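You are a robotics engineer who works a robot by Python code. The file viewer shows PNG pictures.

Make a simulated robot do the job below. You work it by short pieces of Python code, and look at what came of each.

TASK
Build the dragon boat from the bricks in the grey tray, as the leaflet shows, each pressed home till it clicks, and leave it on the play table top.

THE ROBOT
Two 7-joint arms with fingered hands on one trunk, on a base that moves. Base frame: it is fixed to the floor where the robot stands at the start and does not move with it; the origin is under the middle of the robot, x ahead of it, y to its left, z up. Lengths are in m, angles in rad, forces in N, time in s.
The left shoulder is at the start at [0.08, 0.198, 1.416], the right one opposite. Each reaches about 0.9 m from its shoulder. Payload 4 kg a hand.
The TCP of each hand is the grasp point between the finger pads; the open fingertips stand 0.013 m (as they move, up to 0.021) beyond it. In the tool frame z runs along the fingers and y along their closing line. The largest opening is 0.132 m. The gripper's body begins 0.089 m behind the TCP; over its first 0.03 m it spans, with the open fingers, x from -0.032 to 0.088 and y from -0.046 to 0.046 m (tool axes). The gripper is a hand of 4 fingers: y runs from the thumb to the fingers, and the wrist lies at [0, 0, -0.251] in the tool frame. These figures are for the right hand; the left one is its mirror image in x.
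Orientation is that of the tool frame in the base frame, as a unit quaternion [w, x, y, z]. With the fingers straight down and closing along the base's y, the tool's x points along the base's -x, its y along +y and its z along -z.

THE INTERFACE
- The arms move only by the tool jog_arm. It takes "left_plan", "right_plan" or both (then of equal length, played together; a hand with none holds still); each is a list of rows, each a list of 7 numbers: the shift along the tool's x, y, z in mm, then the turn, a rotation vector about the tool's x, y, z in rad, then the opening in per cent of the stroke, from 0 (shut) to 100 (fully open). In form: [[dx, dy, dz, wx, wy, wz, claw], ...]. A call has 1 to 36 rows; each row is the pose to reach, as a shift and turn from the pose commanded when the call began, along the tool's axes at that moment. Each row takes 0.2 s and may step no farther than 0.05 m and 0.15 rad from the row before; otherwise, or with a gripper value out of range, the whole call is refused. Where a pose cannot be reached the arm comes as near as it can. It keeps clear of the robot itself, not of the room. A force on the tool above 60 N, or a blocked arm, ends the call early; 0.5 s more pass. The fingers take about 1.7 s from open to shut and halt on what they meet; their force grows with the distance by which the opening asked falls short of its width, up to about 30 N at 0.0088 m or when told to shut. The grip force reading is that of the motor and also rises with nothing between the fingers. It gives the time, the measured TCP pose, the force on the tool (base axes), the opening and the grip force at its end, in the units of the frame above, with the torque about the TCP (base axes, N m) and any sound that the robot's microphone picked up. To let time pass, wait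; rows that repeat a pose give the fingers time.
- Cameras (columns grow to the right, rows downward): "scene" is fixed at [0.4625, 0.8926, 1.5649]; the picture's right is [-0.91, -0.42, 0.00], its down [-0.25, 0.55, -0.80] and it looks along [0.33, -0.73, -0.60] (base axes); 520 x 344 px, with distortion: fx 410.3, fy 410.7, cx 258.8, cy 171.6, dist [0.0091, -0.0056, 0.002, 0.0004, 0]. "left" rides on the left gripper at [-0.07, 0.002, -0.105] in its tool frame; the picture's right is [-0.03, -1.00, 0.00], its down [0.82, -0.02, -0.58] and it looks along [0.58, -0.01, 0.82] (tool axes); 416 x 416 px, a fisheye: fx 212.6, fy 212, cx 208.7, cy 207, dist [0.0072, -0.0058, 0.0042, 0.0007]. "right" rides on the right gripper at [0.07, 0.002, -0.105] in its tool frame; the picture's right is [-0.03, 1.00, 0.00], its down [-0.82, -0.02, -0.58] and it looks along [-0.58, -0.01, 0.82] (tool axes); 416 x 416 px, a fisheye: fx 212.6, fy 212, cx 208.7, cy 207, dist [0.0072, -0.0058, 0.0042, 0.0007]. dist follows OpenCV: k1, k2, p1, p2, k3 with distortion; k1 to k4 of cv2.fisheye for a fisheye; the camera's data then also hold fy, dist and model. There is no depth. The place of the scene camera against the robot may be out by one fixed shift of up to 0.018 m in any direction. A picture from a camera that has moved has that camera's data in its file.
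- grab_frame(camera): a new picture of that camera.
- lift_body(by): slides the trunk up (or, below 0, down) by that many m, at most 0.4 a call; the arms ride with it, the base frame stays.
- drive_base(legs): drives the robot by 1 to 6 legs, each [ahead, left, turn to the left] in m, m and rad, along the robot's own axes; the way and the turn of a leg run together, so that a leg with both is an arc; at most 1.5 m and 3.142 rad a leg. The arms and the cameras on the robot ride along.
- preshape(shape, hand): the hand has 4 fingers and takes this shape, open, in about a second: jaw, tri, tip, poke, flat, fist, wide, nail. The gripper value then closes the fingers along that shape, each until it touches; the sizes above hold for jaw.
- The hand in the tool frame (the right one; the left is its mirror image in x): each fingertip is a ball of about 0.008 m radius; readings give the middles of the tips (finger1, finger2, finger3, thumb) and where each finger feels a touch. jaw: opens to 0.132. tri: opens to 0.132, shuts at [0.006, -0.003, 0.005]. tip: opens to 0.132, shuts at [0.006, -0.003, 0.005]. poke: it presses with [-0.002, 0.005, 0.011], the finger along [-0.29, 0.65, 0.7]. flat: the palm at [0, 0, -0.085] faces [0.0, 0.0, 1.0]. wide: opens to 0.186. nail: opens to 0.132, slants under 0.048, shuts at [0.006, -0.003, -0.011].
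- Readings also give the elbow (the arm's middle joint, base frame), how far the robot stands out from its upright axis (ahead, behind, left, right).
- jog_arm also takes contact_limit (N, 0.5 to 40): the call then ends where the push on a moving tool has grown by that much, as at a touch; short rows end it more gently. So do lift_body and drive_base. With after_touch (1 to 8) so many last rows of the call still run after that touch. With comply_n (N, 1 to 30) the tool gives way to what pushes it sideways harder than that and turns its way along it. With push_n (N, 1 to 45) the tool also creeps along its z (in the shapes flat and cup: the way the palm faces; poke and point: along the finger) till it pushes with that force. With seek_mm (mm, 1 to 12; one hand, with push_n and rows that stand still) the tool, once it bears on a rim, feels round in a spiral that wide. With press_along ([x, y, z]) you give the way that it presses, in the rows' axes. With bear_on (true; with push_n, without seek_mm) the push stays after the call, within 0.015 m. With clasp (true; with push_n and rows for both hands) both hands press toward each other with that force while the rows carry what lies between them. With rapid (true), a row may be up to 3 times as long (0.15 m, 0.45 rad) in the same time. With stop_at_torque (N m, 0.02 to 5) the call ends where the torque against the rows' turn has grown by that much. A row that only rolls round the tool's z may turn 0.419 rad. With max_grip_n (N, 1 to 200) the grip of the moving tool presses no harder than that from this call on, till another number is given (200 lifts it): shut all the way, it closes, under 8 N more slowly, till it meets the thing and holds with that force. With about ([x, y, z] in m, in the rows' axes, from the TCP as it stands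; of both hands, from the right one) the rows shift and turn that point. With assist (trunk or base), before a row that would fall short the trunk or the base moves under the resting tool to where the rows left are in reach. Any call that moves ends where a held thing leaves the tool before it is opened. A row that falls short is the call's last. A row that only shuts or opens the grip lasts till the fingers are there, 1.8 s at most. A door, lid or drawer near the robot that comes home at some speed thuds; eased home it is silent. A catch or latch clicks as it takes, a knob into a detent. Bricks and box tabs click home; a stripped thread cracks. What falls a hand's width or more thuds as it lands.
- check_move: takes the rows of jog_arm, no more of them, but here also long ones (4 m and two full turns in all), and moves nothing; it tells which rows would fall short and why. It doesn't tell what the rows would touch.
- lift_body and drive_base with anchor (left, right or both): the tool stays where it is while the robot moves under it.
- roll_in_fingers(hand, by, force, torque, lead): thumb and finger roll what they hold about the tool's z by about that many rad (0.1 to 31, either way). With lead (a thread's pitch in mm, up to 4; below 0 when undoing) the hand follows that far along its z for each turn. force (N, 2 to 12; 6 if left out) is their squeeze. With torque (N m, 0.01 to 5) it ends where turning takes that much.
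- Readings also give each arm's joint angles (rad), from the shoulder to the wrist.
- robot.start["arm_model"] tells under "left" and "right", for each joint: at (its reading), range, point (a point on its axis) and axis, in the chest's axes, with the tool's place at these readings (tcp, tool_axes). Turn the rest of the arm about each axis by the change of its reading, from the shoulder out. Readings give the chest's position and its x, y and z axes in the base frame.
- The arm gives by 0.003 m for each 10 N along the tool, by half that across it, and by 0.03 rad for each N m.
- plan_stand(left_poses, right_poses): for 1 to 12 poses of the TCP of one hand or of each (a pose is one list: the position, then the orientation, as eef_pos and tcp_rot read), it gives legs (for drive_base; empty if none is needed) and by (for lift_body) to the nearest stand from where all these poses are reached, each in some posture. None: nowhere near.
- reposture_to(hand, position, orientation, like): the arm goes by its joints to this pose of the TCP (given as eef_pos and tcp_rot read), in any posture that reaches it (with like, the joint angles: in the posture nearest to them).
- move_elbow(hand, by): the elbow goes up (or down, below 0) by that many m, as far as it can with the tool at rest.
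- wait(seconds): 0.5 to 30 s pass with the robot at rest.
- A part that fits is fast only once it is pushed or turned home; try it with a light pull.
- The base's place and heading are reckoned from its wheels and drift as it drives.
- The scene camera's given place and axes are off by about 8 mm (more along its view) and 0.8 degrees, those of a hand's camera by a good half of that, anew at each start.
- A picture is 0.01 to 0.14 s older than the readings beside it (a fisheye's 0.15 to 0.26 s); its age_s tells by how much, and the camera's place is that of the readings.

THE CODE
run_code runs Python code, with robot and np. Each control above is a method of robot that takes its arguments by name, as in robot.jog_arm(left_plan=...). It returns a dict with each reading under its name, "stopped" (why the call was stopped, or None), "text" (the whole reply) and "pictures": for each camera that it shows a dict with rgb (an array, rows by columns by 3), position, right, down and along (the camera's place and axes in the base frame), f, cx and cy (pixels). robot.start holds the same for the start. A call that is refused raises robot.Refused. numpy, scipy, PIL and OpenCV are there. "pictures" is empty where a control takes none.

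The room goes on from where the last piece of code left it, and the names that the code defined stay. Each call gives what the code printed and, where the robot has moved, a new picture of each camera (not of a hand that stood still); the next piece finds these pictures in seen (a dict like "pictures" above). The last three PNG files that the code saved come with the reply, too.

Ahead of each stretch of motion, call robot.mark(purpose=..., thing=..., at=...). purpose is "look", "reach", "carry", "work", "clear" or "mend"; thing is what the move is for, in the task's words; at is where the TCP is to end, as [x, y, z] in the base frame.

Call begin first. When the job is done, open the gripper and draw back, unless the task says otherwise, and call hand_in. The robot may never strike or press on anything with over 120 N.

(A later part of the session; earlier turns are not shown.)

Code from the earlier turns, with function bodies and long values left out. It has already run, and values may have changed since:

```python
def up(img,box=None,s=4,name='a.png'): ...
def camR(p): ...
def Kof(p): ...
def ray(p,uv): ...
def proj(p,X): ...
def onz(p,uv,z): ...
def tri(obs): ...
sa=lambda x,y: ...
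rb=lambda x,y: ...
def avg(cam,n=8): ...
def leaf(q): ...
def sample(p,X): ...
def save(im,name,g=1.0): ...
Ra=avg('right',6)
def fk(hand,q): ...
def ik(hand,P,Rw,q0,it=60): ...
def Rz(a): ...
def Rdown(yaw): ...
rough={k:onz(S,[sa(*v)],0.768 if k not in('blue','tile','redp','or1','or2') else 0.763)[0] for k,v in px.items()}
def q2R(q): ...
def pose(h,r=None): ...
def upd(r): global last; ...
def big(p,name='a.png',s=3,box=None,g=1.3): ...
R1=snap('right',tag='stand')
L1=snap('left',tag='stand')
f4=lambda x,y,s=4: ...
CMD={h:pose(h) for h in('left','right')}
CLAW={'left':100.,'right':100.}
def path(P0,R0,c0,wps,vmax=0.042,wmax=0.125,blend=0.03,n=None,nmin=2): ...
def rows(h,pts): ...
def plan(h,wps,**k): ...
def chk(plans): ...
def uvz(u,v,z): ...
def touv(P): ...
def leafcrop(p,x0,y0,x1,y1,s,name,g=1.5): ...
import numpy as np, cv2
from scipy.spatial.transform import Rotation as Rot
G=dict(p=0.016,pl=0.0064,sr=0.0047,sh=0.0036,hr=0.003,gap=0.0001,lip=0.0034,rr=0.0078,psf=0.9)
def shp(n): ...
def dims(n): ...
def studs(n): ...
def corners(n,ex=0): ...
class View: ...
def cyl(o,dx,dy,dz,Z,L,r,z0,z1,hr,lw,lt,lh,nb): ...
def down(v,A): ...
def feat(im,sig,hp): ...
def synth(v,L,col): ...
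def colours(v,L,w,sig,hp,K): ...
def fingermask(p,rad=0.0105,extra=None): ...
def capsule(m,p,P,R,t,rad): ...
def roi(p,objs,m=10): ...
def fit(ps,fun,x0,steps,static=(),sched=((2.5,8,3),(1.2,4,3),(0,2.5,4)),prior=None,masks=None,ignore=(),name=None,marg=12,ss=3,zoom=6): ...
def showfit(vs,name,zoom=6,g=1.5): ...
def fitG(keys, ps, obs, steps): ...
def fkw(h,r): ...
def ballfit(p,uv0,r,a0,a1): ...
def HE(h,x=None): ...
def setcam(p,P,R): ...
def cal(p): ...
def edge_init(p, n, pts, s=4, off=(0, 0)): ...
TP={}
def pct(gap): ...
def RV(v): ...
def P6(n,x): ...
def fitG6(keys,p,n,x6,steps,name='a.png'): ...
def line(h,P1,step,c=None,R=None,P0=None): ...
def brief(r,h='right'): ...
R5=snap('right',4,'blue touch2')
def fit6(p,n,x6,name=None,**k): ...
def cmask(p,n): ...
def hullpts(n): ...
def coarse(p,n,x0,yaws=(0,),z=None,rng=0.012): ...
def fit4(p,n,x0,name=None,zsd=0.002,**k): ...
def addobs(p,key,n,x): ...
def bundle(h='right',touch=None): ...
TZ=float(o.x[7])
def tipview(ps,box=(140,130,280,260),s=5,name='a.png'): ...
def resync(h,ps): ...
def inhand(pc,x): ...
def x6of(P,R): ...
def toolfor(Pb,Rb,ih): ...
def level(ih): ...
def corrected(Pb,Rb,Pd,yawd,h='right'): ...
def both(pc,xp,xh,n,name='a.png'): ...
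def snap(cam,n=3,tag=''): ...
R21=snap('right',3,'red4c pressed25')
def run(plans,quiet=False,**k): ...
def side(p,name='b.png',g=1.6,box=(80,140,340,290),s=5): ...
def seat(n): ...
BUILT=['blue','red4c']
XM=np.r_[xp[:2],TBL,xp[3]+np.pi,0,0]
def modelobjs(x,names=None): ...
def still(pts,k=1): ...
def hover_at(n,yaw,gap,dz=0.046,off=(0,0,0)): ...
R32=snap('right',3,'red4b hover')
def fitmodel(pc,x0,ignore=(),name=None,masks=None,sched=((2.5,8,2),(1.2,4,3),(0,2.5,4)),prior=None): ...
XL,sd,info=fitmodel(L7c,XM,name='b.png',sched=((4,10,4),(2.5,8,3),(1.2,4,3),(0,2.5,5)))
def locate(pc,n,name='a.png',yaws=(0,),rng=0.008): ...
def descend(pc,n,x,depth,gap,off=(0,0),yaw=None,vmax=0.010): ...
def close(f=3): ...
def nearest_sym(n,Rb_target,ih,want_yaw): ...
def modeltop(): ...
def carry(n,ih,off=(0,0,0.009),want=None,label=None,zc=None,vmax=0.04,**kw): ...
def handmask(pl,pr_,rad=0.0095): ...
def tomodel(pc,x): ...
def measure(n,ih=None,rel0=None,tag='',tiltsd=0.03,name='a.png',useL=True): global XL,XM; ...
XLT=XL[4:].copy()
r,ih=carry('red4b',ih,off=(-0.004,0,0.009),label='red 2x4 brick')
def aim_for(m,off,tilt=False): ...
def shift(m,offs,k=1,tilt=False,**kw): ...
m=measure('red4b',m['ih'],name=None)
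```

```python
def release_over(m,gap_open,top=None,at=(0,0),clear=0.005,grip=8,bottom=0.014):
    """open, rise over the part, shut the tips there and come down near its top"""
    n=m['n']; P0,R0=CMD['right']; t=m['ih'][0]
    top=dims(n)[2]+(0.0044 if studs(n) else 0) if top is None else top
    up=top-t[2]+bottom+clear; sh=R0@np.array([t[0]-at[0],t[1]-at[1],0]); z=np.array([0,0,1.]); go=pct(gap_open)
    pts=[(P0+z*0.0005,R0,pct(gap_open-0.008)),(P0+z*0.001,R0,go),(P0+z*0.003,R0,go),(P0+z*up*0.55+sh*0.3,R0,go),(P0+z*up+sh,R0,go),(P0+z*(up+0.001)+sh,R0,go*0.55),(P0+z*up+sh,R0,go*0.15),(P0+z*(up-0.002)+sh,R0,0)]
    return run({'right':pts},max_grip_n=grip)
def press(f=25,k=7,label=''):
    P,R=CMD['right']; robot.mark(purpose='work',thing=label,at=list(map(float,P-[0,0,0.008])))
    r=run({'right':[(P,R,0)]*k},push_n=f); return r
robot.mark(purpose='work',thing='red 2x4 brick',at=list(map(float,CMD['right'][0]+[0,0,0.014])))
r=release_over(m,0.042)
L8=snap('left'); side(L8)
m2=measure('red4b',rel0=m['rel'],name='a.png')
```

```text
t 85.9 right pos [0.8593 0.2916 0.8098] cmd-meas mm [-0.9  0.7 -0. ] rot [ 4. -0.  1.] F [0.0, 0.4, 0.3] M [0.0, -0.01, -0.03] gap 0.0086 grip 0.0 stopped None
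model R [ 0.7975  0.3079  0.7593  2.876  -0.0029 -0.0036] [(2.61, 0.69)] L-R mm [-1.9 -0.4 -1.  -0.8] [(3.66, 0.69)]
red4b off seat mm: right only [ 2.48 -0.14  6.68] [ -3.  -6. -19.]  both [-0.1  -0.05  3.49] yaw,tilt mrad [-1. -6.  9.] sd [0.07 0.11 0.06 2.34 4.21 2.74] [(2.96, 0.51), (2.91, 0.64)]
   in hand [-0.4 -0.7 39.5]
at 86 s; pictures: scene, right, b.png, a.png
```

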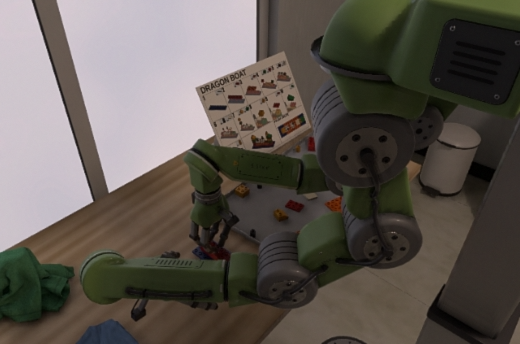

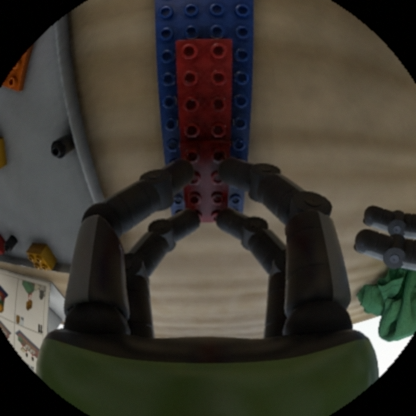

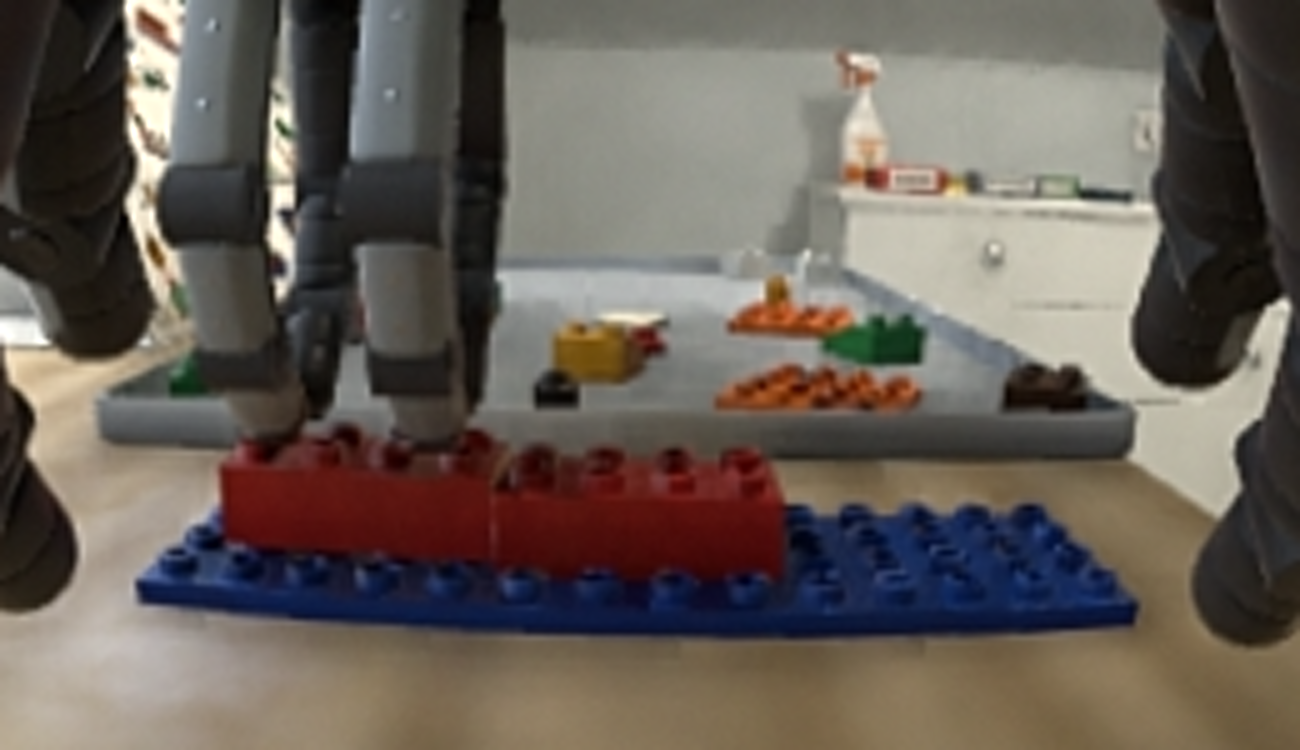

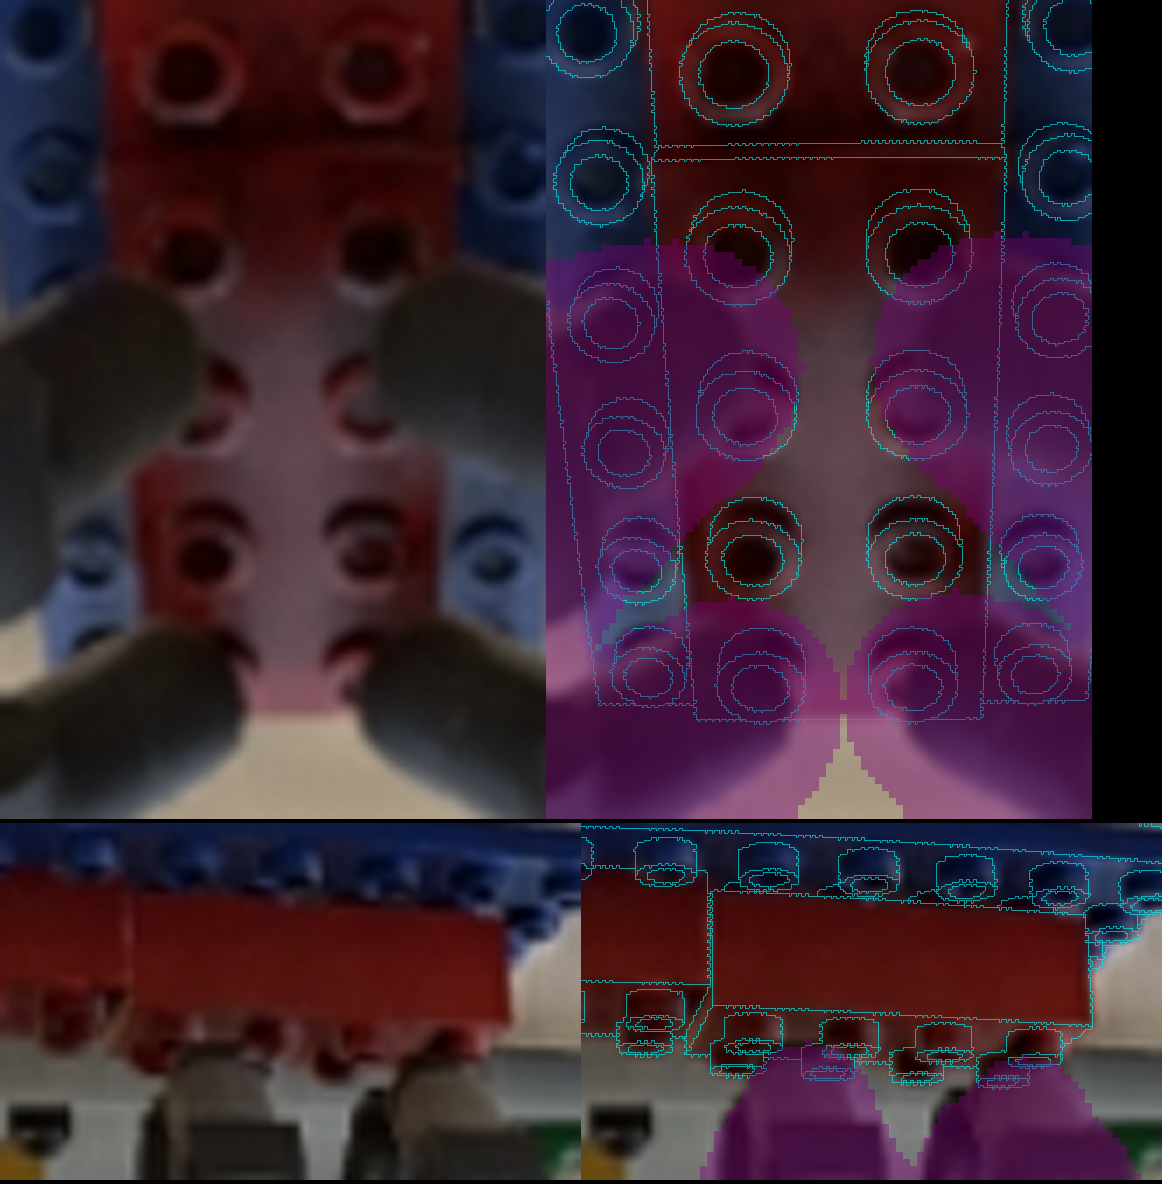

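```python
r=press(25,7,'red 2x4 brick'); print(r['right_fingertips'])
L9=snap('left'); side(L9)
```

```text
t 87.6 right pos [0.86   0.2942 0.8046] cmd-meas mm [-1.6 -1.9  5.2] rot [-5.  5. -4.] F [-3.0, 1.1, 25.0] M [0.0, 0.17, 0.11] gap 0.0 grip 8.1 stopped None
   | left_mean force: [-0.04, -0.01, -0.05]
   | right_mean force: [-1.66, 1.57, 17.64]
[[0.0182, 0.005, 0.0046], [-0.0182, 0.0048, 0.0053], [-0.0175, -0.0056, 0.0048], [0.0187, -0.0052, 0.0039]]
at 88 s; pictures: scene, right, b.png
```

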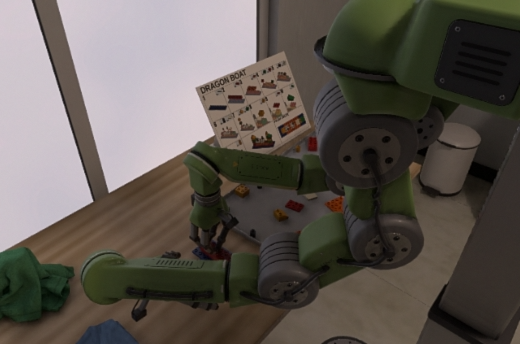

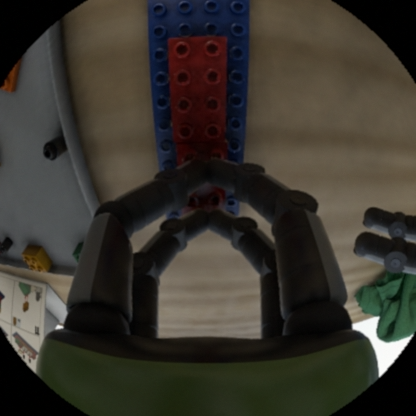

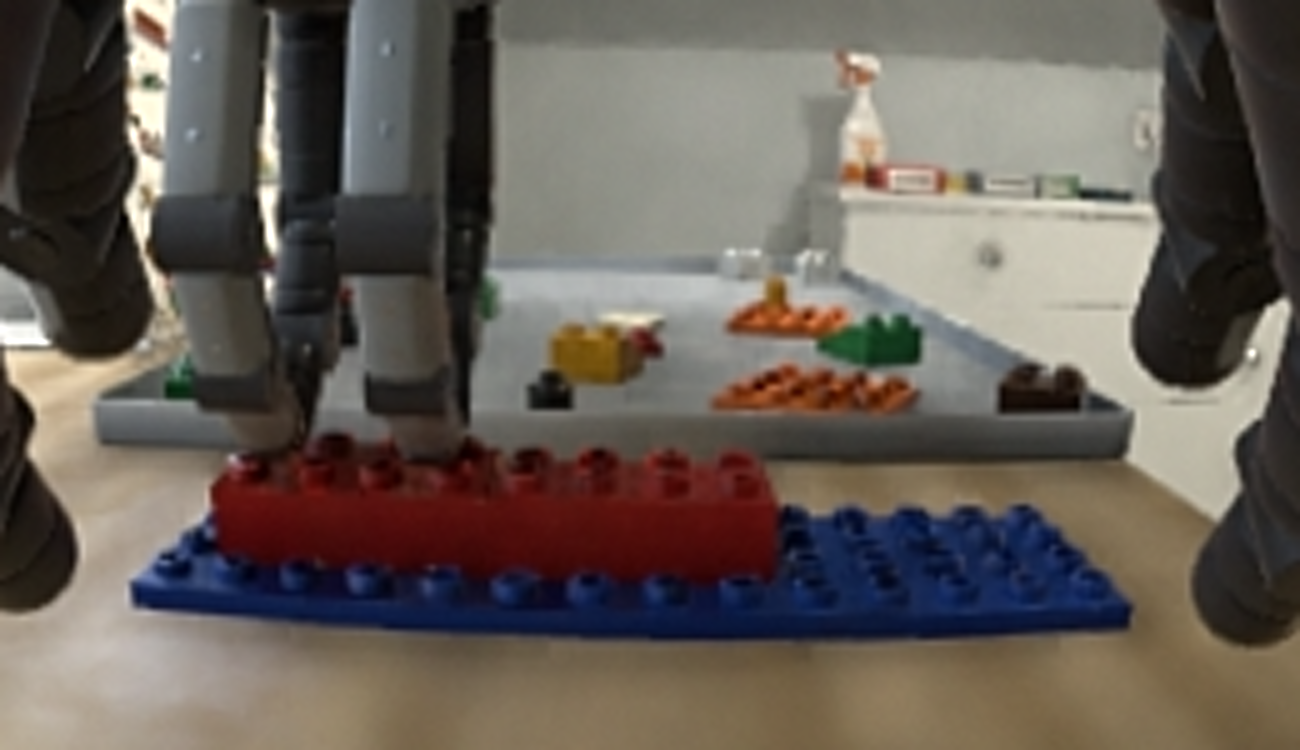

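```python
r=press(33,5,'red 2x4 brick')
```

```text
t 88.8 right pos [0.859  0.2941 0.8029] cmd-meas mm [-0.6 -1.8 -8.3] rot [-5.  5. -4.] F [-5.6, -3.1, 33.1] M [-0.06, 0.29, 0.14] gap 0.0 grip 8.1 stopped None
   | left_mean force: [-0.13, -0.01, -0.33]
   | right_mean force: [-4.98, -0.7, 29.86]
   | right_touch: [-, -, -, [0.0218, -0.0048, 0.0091]]
   | heard: click
at 89 s; pictures: scene
```

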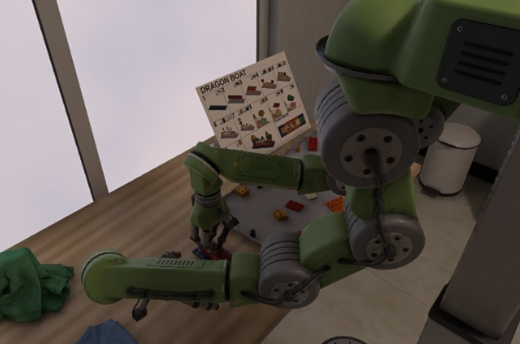

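```python
BUILT.append('red4b')
def onx(uv,x):
    q=setcam(Ra,*HE('right')); d=ray(q,[uv])[0]; return ((q['position']+d*(x-q['position'][0])/d[0])*1000).round(1)
print('shut',onx((252,168.3),.027),onx((298.4,199.6),.028),onx((169.6,173.9),.027),onx((241.6,222.5),-.009),onx((169.5,224.5),-.009))
print('grip',onx((30+975/4,100+275/4),.027),onx((30+1150/4,100+413/4),.028),onx((30+468/4,100+305/4),.027),onx((30+940/4,100+495/4),-.009))
R32c=cal(R32); big(R32,'a.png',4,(30,100,390,360),2.2)
for n in ('yr1',):
    for p in (cal(R1),cal(R5),cal(R21)):
        TP[n]=np.r_[rough[n][:2],TZ,0]; x=locate(p,n,None)
TP['yr1']=x
x=locate(R32c,'red4a',None); TP['red4a']=x
TP['gslope']=np.r_[rough['gslope'][:2],TZ,-1.7]; TP['yslope']=np.r_[rough['yslope'][:2],TZ,-2.4]
R1c=cal(R1); L1c=cal(L1)
TP['gslope']=locate(R1c,'gslope','b.png'); TP['yslope']=locate(L1c,'yslope','c.png')
TP['yr2']=np.r_[rough['yr2'][:2],TZ,0]; TP['yr2']=locate(R1c,'yr2',None)
TP['bk1']=np.r_[rough['bk1'][:2],TZ,0]; TP['bk1']=locate(R1c,'bk1',None)
TP['bk2']=np.r_[rough['bk2'][:2],TZ,0]; TP['bk2']=locate(L1c,'bk2',None)
TP['brown']=np.r_[rough['brown'][:2],TZ,0.5]; TP['brown']=locate(L1c,'brown',None,yaws=(0,.5))
TP['or2']=locate(L1c,'or2',None)
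TP['green2']=np.r_[rough['green2'][:2],TZ,0]; TP['yel2']=np.r_[rough['yel2'][:2],TZ,0]
```

```text
shut [27.  24.  -9.3] [ 28.   37.6 -40.1] [ 27.  -17.3 -13.5] [-9.  20.8 -8.8] [ -9.  -22.7  -9.2]
grip [27.  35.5 -9.7] [ 28.   45.2 -43. ] [ 27.  -28.6 -14.9] [ -9.   35.  -10.7]
yr1 [ 0.8288 -0.249   0.7626 -0.    ] [0.4  0.36 0.49 0.1 ] [(3.97, 0.72)]
yr1 [ 0.8288 -0.2475  0.7641 -0.    ] [0.3  0.09 0.21 0.1 ] [(4.44, 0.54)]
yr1 [ 0.8316 -0.2452  0.7622 -0.    ] [0.44 0.12 0.33 0.1 ] [(3.59, 0.58)]
red4a [ 0.8005 -0.2983  0.7611  1.8905] [0.05 0.05 0.09 1.17] [(3.13, 0.81)]
gslope [ 0.6151  0.0701  0.7668 -1.4812] [0.08 0.24 0.46 3.19] [(2.0, 0.46)]
yslope [ 0.7584  0.0926  0.7681 -2.2281] [0.08 0.25 0.33 6.9 ] [(4.43, 0.6)]
yr2 [ 0.6004 -0.0842  0.7626 -0.    ] [0.09 0.1  0.93 0.1 ] [(3.59, 0.79)]
bk1 [ 0.8714 -0.0085  0.7608  0.    ] [0.18 0.1  0.21 0.1 ] [(2.37, 0.92)]
bk2 [0.7989 0.1957 0.7638 0.    ] [0.32 0.26 1.15 0.1 ] [(5.17, 0.16)]
brown [0.6223 0.2218 0.7625 0.8208] [0.22 0.07 0.26 6.23] [(3.43, 0.52)]
or2 [ 0.689   0.1664  0.7623 -2.3895] [0.05 0.05 0.12 1.12] [(4.08, 0.68)]
at 89 s; pictures: a.png, b.png, c.png
```

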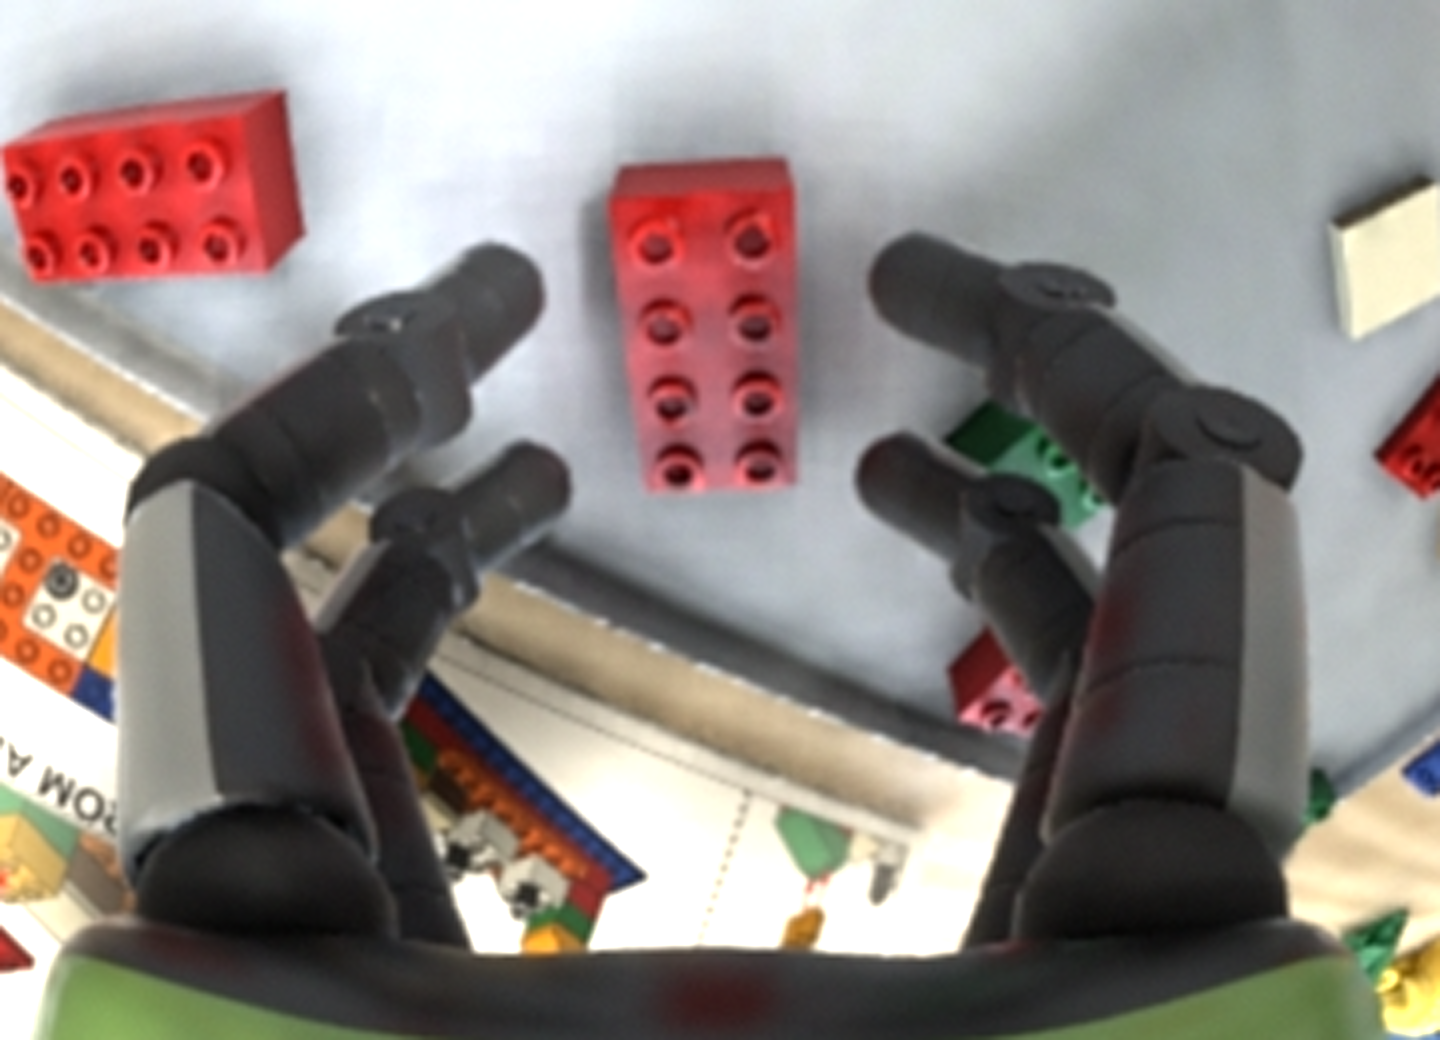

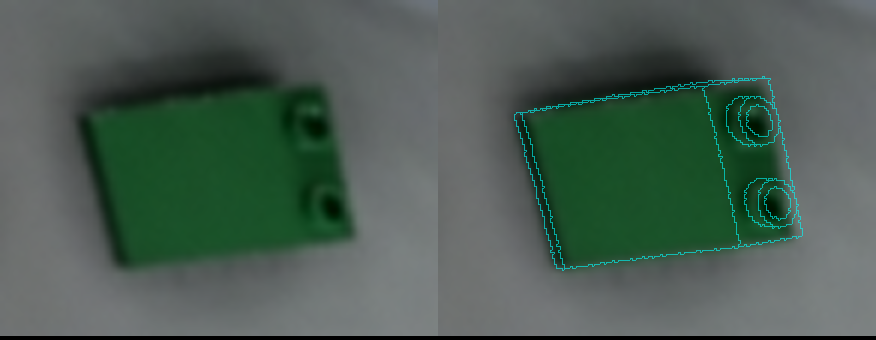

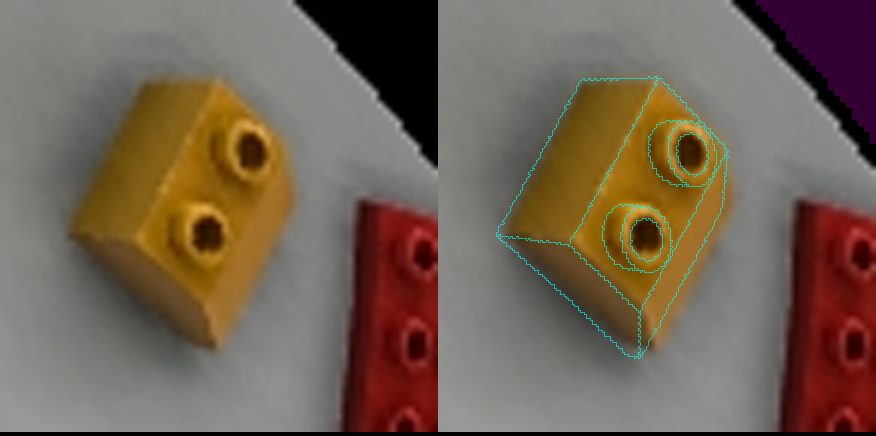

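```python
def goto(n,yaw,gap,dz=0.046,off=(0,0,0),label=None,ztr=None,depth=0.0195,shape_first=None):
    P0,R0=CMD['right']; c0=CLAW['right']; Ph,Rh,g=hover_at(n,yaw,gap,dz,off)
    z1=max(modeltop()+0.035,0.84,P0[2]+0.02) if ztr is None else ztr; z2=max(0.835,Ph[2]+0.015)
    d=Ph-P0; d[2]=0; d/=np.linalg.norm(d)
    wp=[(np.r_[P0[:2],z1],R0,c0),(np.r_[(P0+d*0.05)[:2],z1+0.003],R0,c0+(g-c0)*0.3),(np.r_[Ph[:2],z2],Rh,g),(Ph,Rh,g)]
    pr=still(plan('right',wp,blend=0.02),2)
    rr=robot.check_move(right_plan=rows('right',pr))
    if 'every row' not in rr['text']: print(rr['text']); raise RuntimeError('reach')
    robot.mark(purpose='reach',thing=label or n,at=list(map(float,np.r_[Ph[:2],TZ+depth])))
    r=run({'right':pr}); return cal(snap('right',3,n+' hover'))
def seated(n,name='c.png'):
    """check from the side camera, with the hand away"""
    global XL
    pl=cal(snap('left',3,n+' seated')); G['psf']=0.6
    xl,sd,il=fitmodel(pl,XL,prior=(np.r_[XL[:4],XLT],[.003,.003,.002,.01,.003,.003])); ql=tomodel(pl,xl)
    stat=[(m,seat(m),np.eye(3)) for m in BUILT if m!=n]; s=seat(n)
    x,sd,info,vs=fit([ql],lambda x:[(n,np.array([x[0],s[1],x[1]]),RV([0,x[2],0]))],[s[0],s[2],0],[3e-4,3e-4,.01],static=stat,prior=([s[0],s[2],0],[.005,.005,.05]),sched=((1.2,4,3),(0,2.5,4))); G['psf']=0.8
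    print(n,'side check: along %.2f mm, up %.2f mm, pitch %.0f mrad'%((x[0]-s[0])*1000,(x[1]-s[2])*1000,x[2]*1000),info,il,'model moved',((xl-XL)[:4]*1000).round(1))
    XM[[0,1,3]]+=(xl-XL)[[0,1,3]]*(np.abs((xl-XL)[:2]).max()>0.002); XL=xl
    if name: side(pl,name)
n='red4a'; yaw=TP[n][3]-np.pi
pc=goto(n,yaw,0.046,off=(0.003,0,0),label='red 2x4 brick')
seated('red4b'); x=locate(pc,n); TP[n]=x
TP['yr1'][0]+=0.008; xr_=locate(pc,'yr1',None); print(((xr_[:3]-x[:3])@pc['tool'][1]*1000).round(1))
```

```text
t 93.5 right pos [ 0.8004 -0.3019  0.8046] cmd-meas mm [1.  0.8 4.2] rot [-2.  1. -3.] F [-0.4, 0.3, 0.3] M [0.03, -0.01, 0.03] gap 0.0449 grip 0.0 stopped None
   | left_mean force: [0.05, -0.03, -0.03]
   | right_mean force: [0.25, -0.01, -0.08]
red4b side check: along -0.36 mm, up 0.01 mm, pitch 4 mrad [(2.92, 0.67)] [(4.11, 0.71)] model moved [-0.3 -0.7 -0.7 -2.3]
red4a [ 0.7984 -0.2967  0.7625  1.8924] [0.02 0.05 0.1  0.98] [(2.85, 0.7)]
yr1 [ 0.8341 -0.244   0.7666 -0.    ] [0.39 0.11 0.85 0.1 ] [(5.07, 0.5)]
[38.7 50.6 -3.9]
at 94 s; pictures: scene, right, c.png, a.png
```

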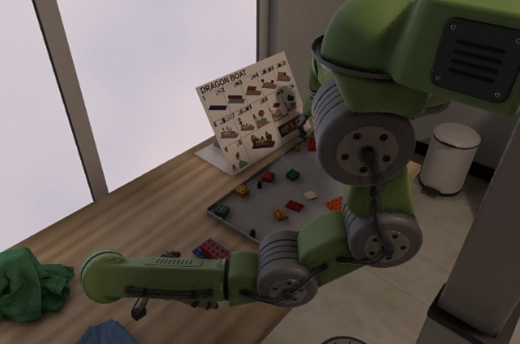

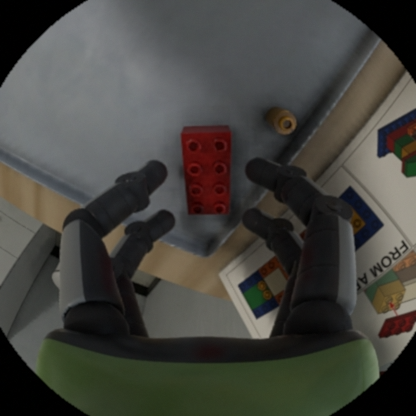

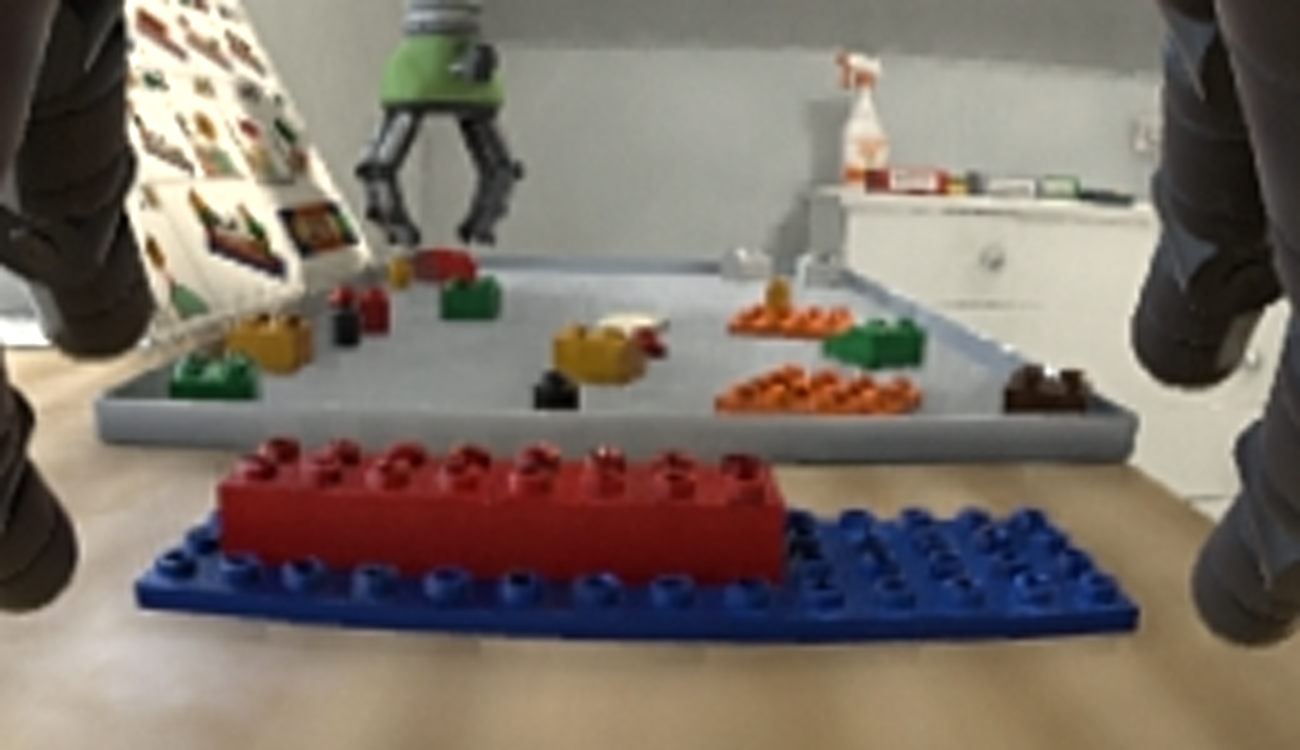

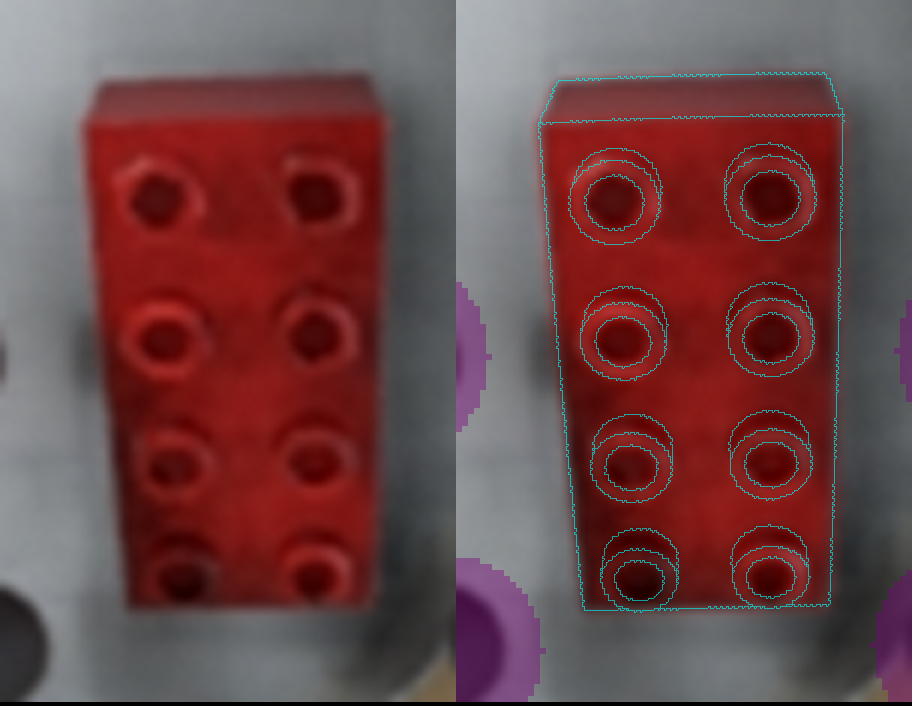

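```python
import re
def sync(pc):
    CMD['right']=(pc['tool'][0].copy(),CMD['right'][1])
def run(plans,quiet=False,**k):
    args={h+'_plan':rows(h,p) for h,p in plans.items()}
    r=upd(robot.jog_arm(**args,**k))
    for h,p in plans.items():
        CMD[h]=(p[-1][0].copy(),p[-1][1].copy()); CLAW[h]=p[-1][2]
        if not quiet: brief(r,h)
        if r['stopped'] or 'push_n' in k:
            P,R=pose(h); F=np.array(r[h+'_force']); F=F*(np.linalg.norm(F)>2.5)
            if r['stopped']: CMD[h]=(P-F*np.array([1.5e-4,1.5e-4,4e-4]),CMD[h][1])
            else: CMD[h]=(np.r_[CMD[h][0][:2],P[2]-F[2]*4.9e-4],CMD[h][1])
    return r
def brief(r,h='right'):
    P,R=pose(h,r); mf=r.get(h+'_mean force')
    print('t',r['clock'],'pos',P,'aim-meas',((CMD[h][0]-P)*1000).round(1),'rot',(Rot.from_matrix(CMD[h][1]@R.T).as_rotvec()*1000).round(0),'F',r[h+'_force'],'mean',mf,'gap',r[h+'_finger_gap'],'grip',r[h+'_finger_force'],'STOPPED %s'%r['stopped'] if r['stopped'] else '')
    known=('clock','left_','right_','trunk travel','robot x','stands out','chest ','left joints','right joints')
    for l in r['text'].split('\n'):
        if (not l.startswith(known)) or 'touch' in l: print('   |',l)
def gripped(n,x,name=None):
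    pc=cal(snap('right',3,n+' grip')); xh=fit6(pc,n,np.r_[x[:4],0,0],name,prior=(np.r_[x[:4],0,0],[.01,.01,.003,1e-4 if shp(n)[3]=='r' else .2,.02,.02])); ih=inhand(pc,xh); print('   in hand',(ih[0]*1000).round(1)); return ih
SITEOFF=np.array([-0.002,0.0,0.0])
sync(pc)
r=descend(pc,n,x,0.019,0.042,off=(0.003,0))
assert np.linalg.norm(r['right_force'])<2.5
r=close(3); ih=gripped(n,x)
assert 16<ih[0][2]*1000<22.5 and abs(ih[0][1])<0.003
r,ih=carry(n,(ih[0]-[0,0,0.0008],ih[1]),off=(0.004,0,0.009),label='red 2x4 brick')
m=measure(n,ih)
```

```text
t 94.9 pos [ 0.803  -0.2982  0.7842] aim-meas [-3.7 -1.4 -2.5] rot [ 0.  7. -7.] F [-0.9, 1.8, 1.7] mean None gap 0.0415 grip 0.1 
Traceback (most recent call last):
  File "code60", line 27, in <module>
    assert np.linalg.norm(r['right_force'])<2.5
           ^^^^^^^^^^^^^^^^^^^^^^^^^^^^^^^^^^^^
AssertionError
at 95 s; pictures: scene, right
```

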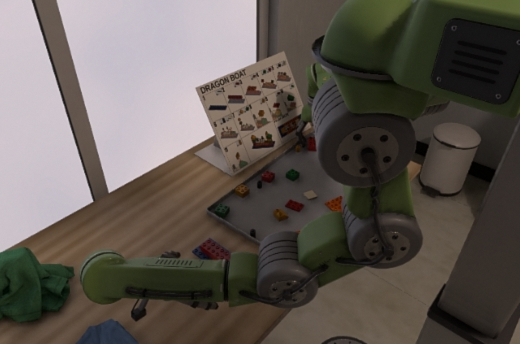

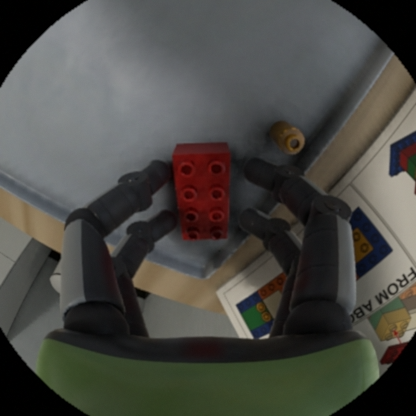

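```python
print(r['right_joint angles'],r['right_moment'],r['chest position'])
r=upd(robot.wait(seconds=0.5)); brief(r); print(r['right_moment'])
pc2=cal(snap('right')); x2=fit4(pc2,n,x); print((inhand(pc2,x2)[0]*1000).round(1))
big(pc2,'a.png',7,(150,110,340,290),2.4)
```

```text
[0.487, 0.569, 0.03, 1.042, 2.482, 2.007, 1.396] [-0.06, -0.05, 0.08] [0.3965, 0.2714, 1.3099]
t 95.4 pos [ 0.8024 -0.2997  0.781 ] aim-meas [-3.1  0.1  0.7] rot [ 1.  4. -8.] F [-1.1, 0.3, 1.6] mean [-1.15, 1.29, 2.11] gap 0.0413 grip 0.1 
   | right_touch: [-, [-0.0208, 0.0366, 0.004], -, -]
[0.01, -0.02, 0.04]
red4a [ 0.8005 -0.2998  0.7625  1.8955] [0.03 0.06 0.1  1.05] [(2.88, 0.58)]
[ 0.2 -1.6 19. ]
at 95 s; pictures: scene, a.png
```

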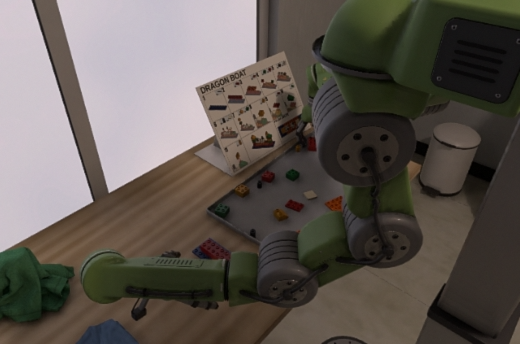

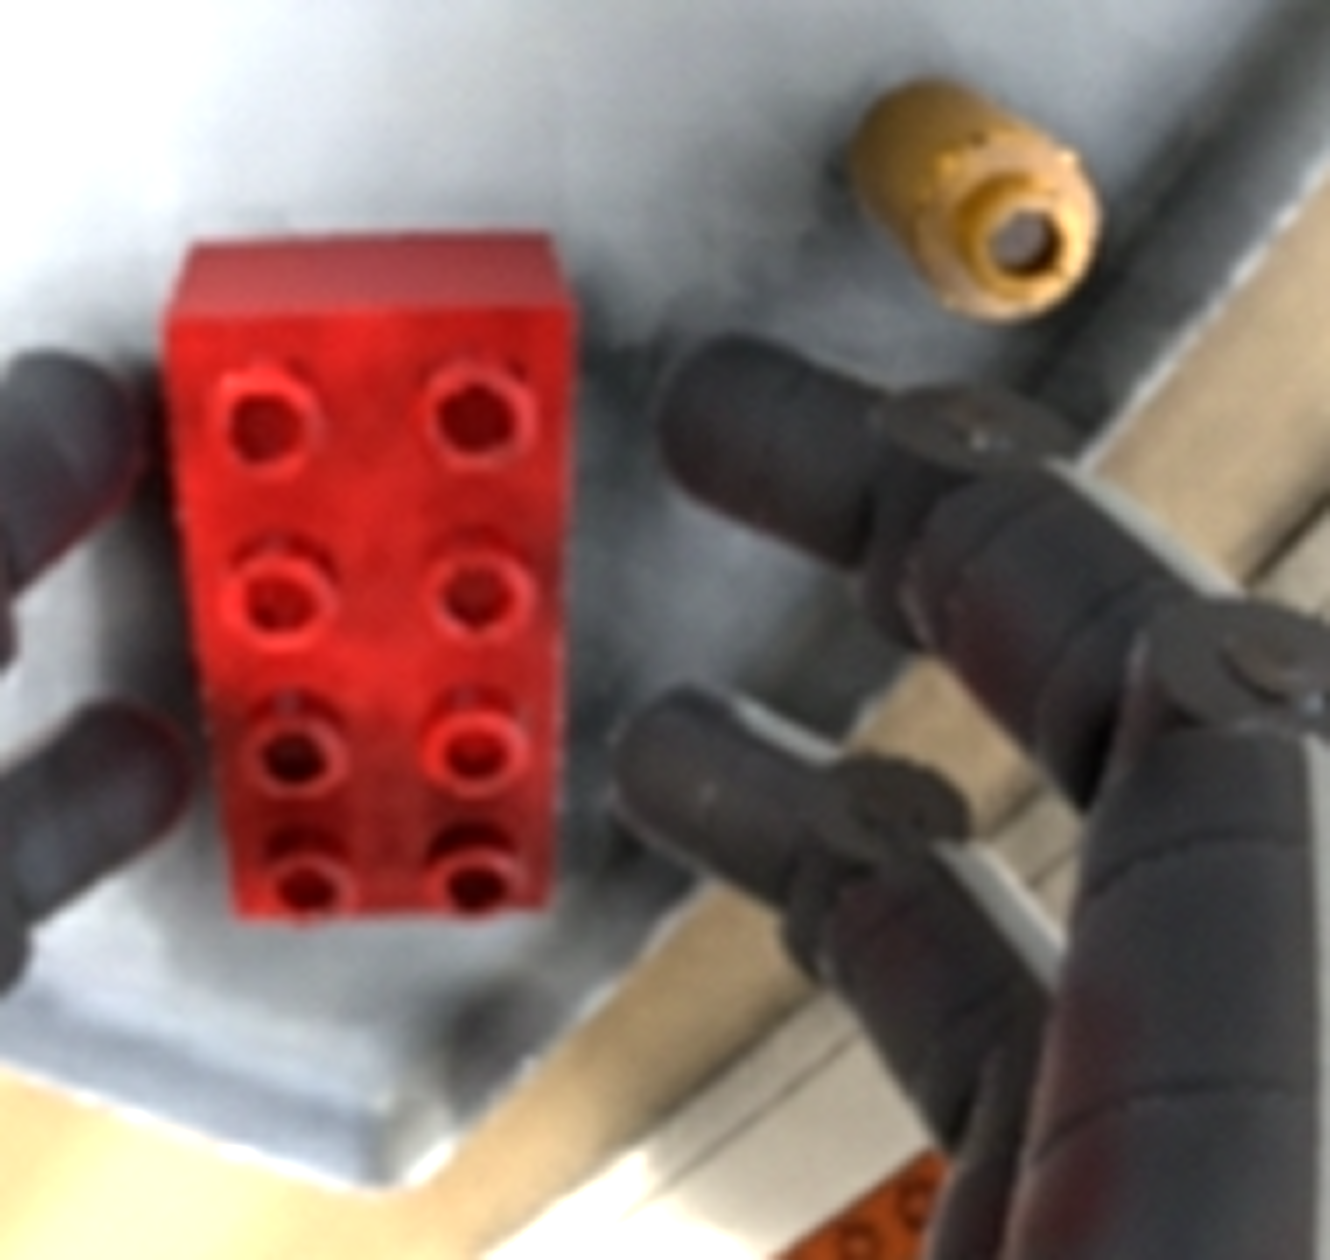

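```python
r=close(3); ih=gripped(n,x2)
assert 16<ih[0][2]*1000<22.5 and abs(ih[0][1])<0.003
r,ih=carry(n,(ih[0]-[0,0,0.0008],ih[1]),off=(0.004,0,0.009),label='red 2x4 brick')
m=measure(n,ih)
```

```text
t 96.6 pos [ 0.8029 -0.2998  0.7806] aim-meas [-3.6  0.2  1.1] rot [-0.  3. -7.] F [0.2, -0.1, -0.3] mean [-0.47, 0.06, 0.33] gap 0.0267 grip 3.7 
   | right_touch: [[0.0184, 0.0164, 0.0047], [-0.0185, 0.0162, 0.005], [-0.018, -0.0166, 0.0056], [0.019, -0.0158, 0.0059]]
   tips [[0.0183, 0.0219, 0.0049], [-0.0184, 0.0221, 0.0048], [-0.0191, -0.0219, 0.0061], [0.0187, -0.0221, 0.0059]]
red4a [ 0.8028 -0.2996  0.7621  1.8868 -0.0164 -0.0042] [0.06 0.07 0.09 1.02 1.59 2.58] [(2.64, 0.65)]
   in hand [-0.2  0.5 19.1]
t 101.7 pos [0.7318 0.3263 0.7965] aim-meas [-2.3 -1.  -3. ] rot [-4. -1.  3.] F [-0.2, 0.1, -0.4] mean [0.17, 0.11, -0.34] gap 0.0292 grip 3.2 
   | right_touch: [[0.0183, 0.0164, 0.0059], [-0.0184, 0.0155, 0.0053], [-0.0183, -0.0153, 0.0058], [0.0188, -0.0145, 0.0059]]
model R [ 7.9660e-01  3.0650e-01  7.5970e-01  2.8747e+00 -4.4000e-03 -2.0000e-04] [(3.96, 0.79)] L-R mm [-0.7  1.2 -0.8  1.8] [(3.66, 0.68)]
red4a off seat mm: right only [ 4.07 -2.72 12.28] [  1. -10. -12.]  both [ 4.48 -2.72 12.72] yaw,tilt mrad [  2.  -9. -17.] sd [0.07 0.06 0.07 1.05 2.55 1.47] [(3.48, 0.72), (4.62, 0.68)]
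   in hand [ 0.6  0.7 17.4]
at 102 s; pictures: scene, right, a.png
```

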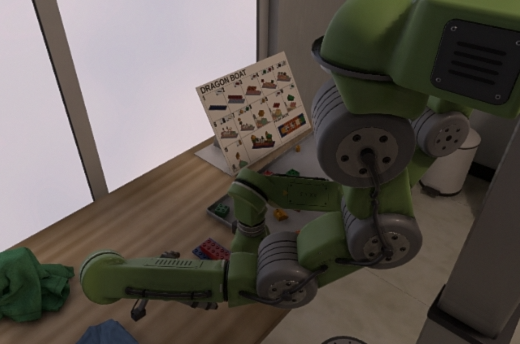

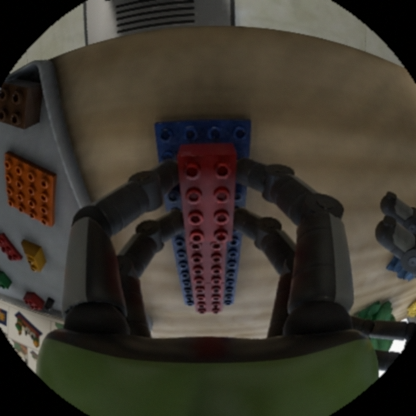

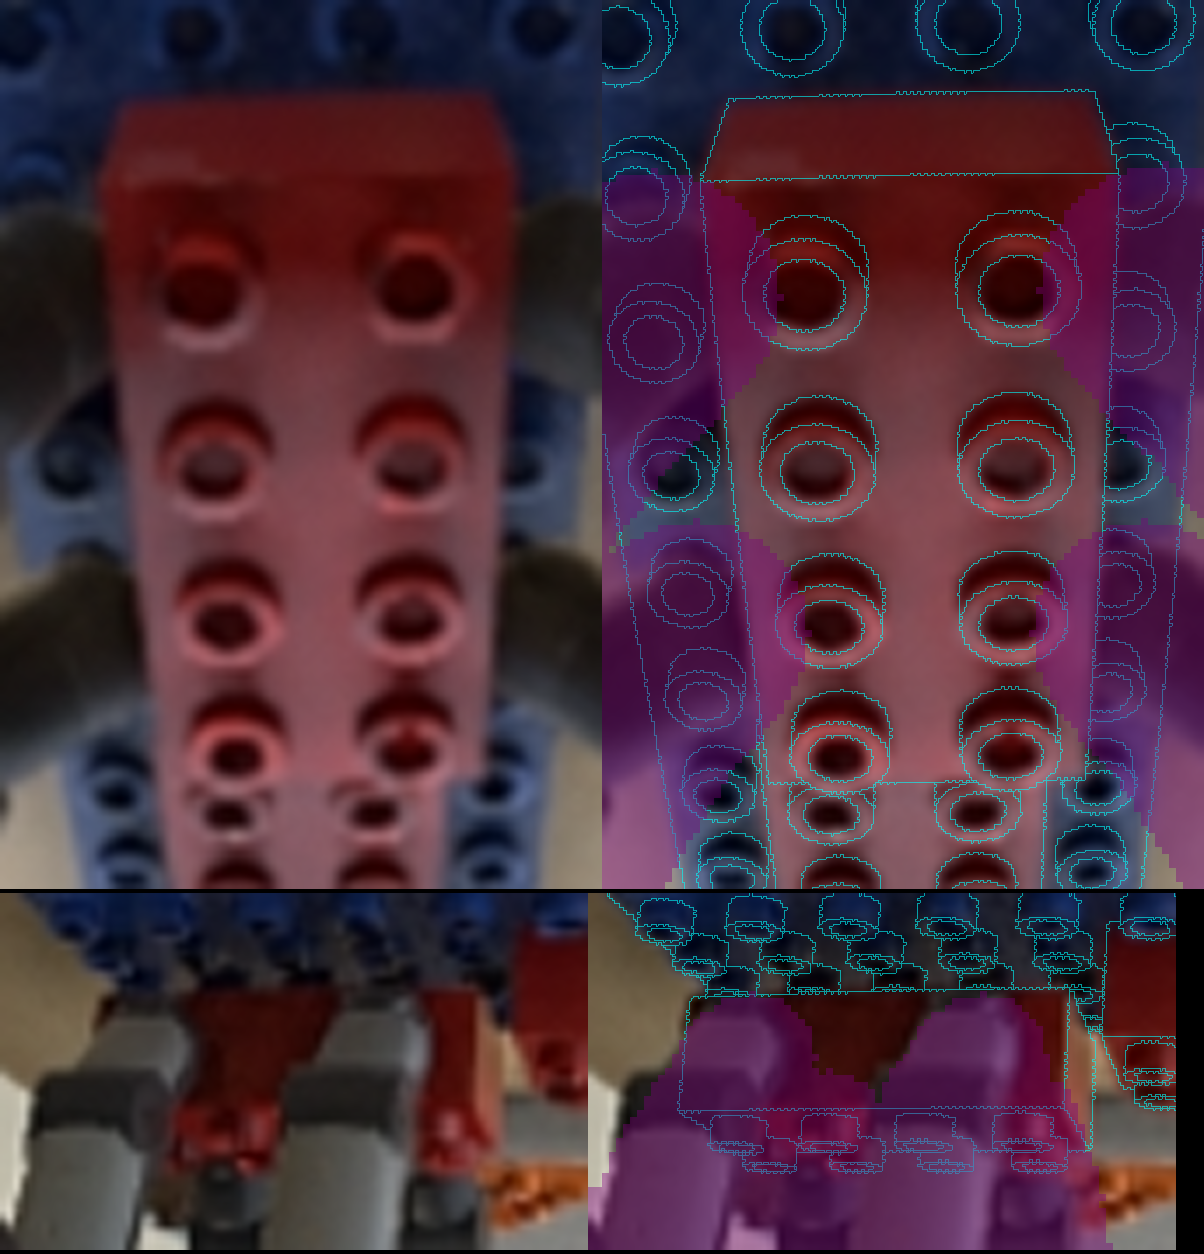

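```python
r=upd(robot.wait(seconds=0.6)); brief(r)
m=measure(n,m['ih'],name=None)
r=shift(m,[(0.002,0,0.009),(0.0004,0,0.006)],3)
m=measure(n,m['ih'],name=None)
```

```text
t 102.3 pos [0.7319 0.3264 0.7966] aim-meas [-2.4 -1.1 -3.1] rot [-4. -1.  3.] F [0.8, 1.1, 0.0] mean [0.27, 0.0, 0.14] gap 0.0292 grip 3.1 
   | right_touch: [[0.0178, 0.0162, 0.0053], [-0.018, 0.0162, 0.0045], [-0.018, -0.0165, 0.0056], [0.0195, -0.0151, 0.0052]]
model R [ 7.961e-01  3.073e-01  7.605e-01  2.875e+00 -2.500e-03 -9.000e-04] [(3.93, 0.77)] L-R mm [-0.1  0.3 -1.8  2.3] [(3.57, 0.68)]
red4a off seat mm: right only [ 3.29 -2.23 11.61] [  2.  -7. -12.]  both [ 3.75 -2.22 12.11] yaw,tilt mrad [  2.  -6. -18.] sd [0.07 0.06 0.07 1.05 2.51 1.49] [(3.33, 0.71), (4.47, 0.64)]
   in hand [ 0.7  0.7 17.3]
t 103.4 pos [0.7346 0.3222 0.7893] aim-meas [-2.5  0.1 -1.9] rot [-4. -1.  1.] F [-0.1, 0.3, -0.3] mean [0.61, 0.14, 0.05] gap 0.0292 grip 3.0 
   | right_touch: [[0.0182, 0.0154, 0.0055], [-0.0174, 0.0153, 0.0056], [-0.0183, -0.0169, 0.0045], [0.0188, -0.0152, 0.005]]
model R [ 7.9620e-01  3.0740e-01  7.6010e-01  2.8759e+00 -4.8000e-03 -1.8000e-03] [(3.8, 0.76)] L-R mm [-0.3  0.3 -1.3  0.7] [(3.45, 0.69)]
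red4a off seat mm: right only [0.38 0.97 4.88] [  0.   1. -12.]  both [0.88 0.84 5.4 ] yaw,tilt mrad [  1.  -5. -19.] sd [0.07 0.06 0.08 1.09 2.73 1.56] [(3.58, 0.71), (3.87, 0.64)]
   in hand [ 0.6  0.6 17.4]
at 103 s; pictures: scene, right
```

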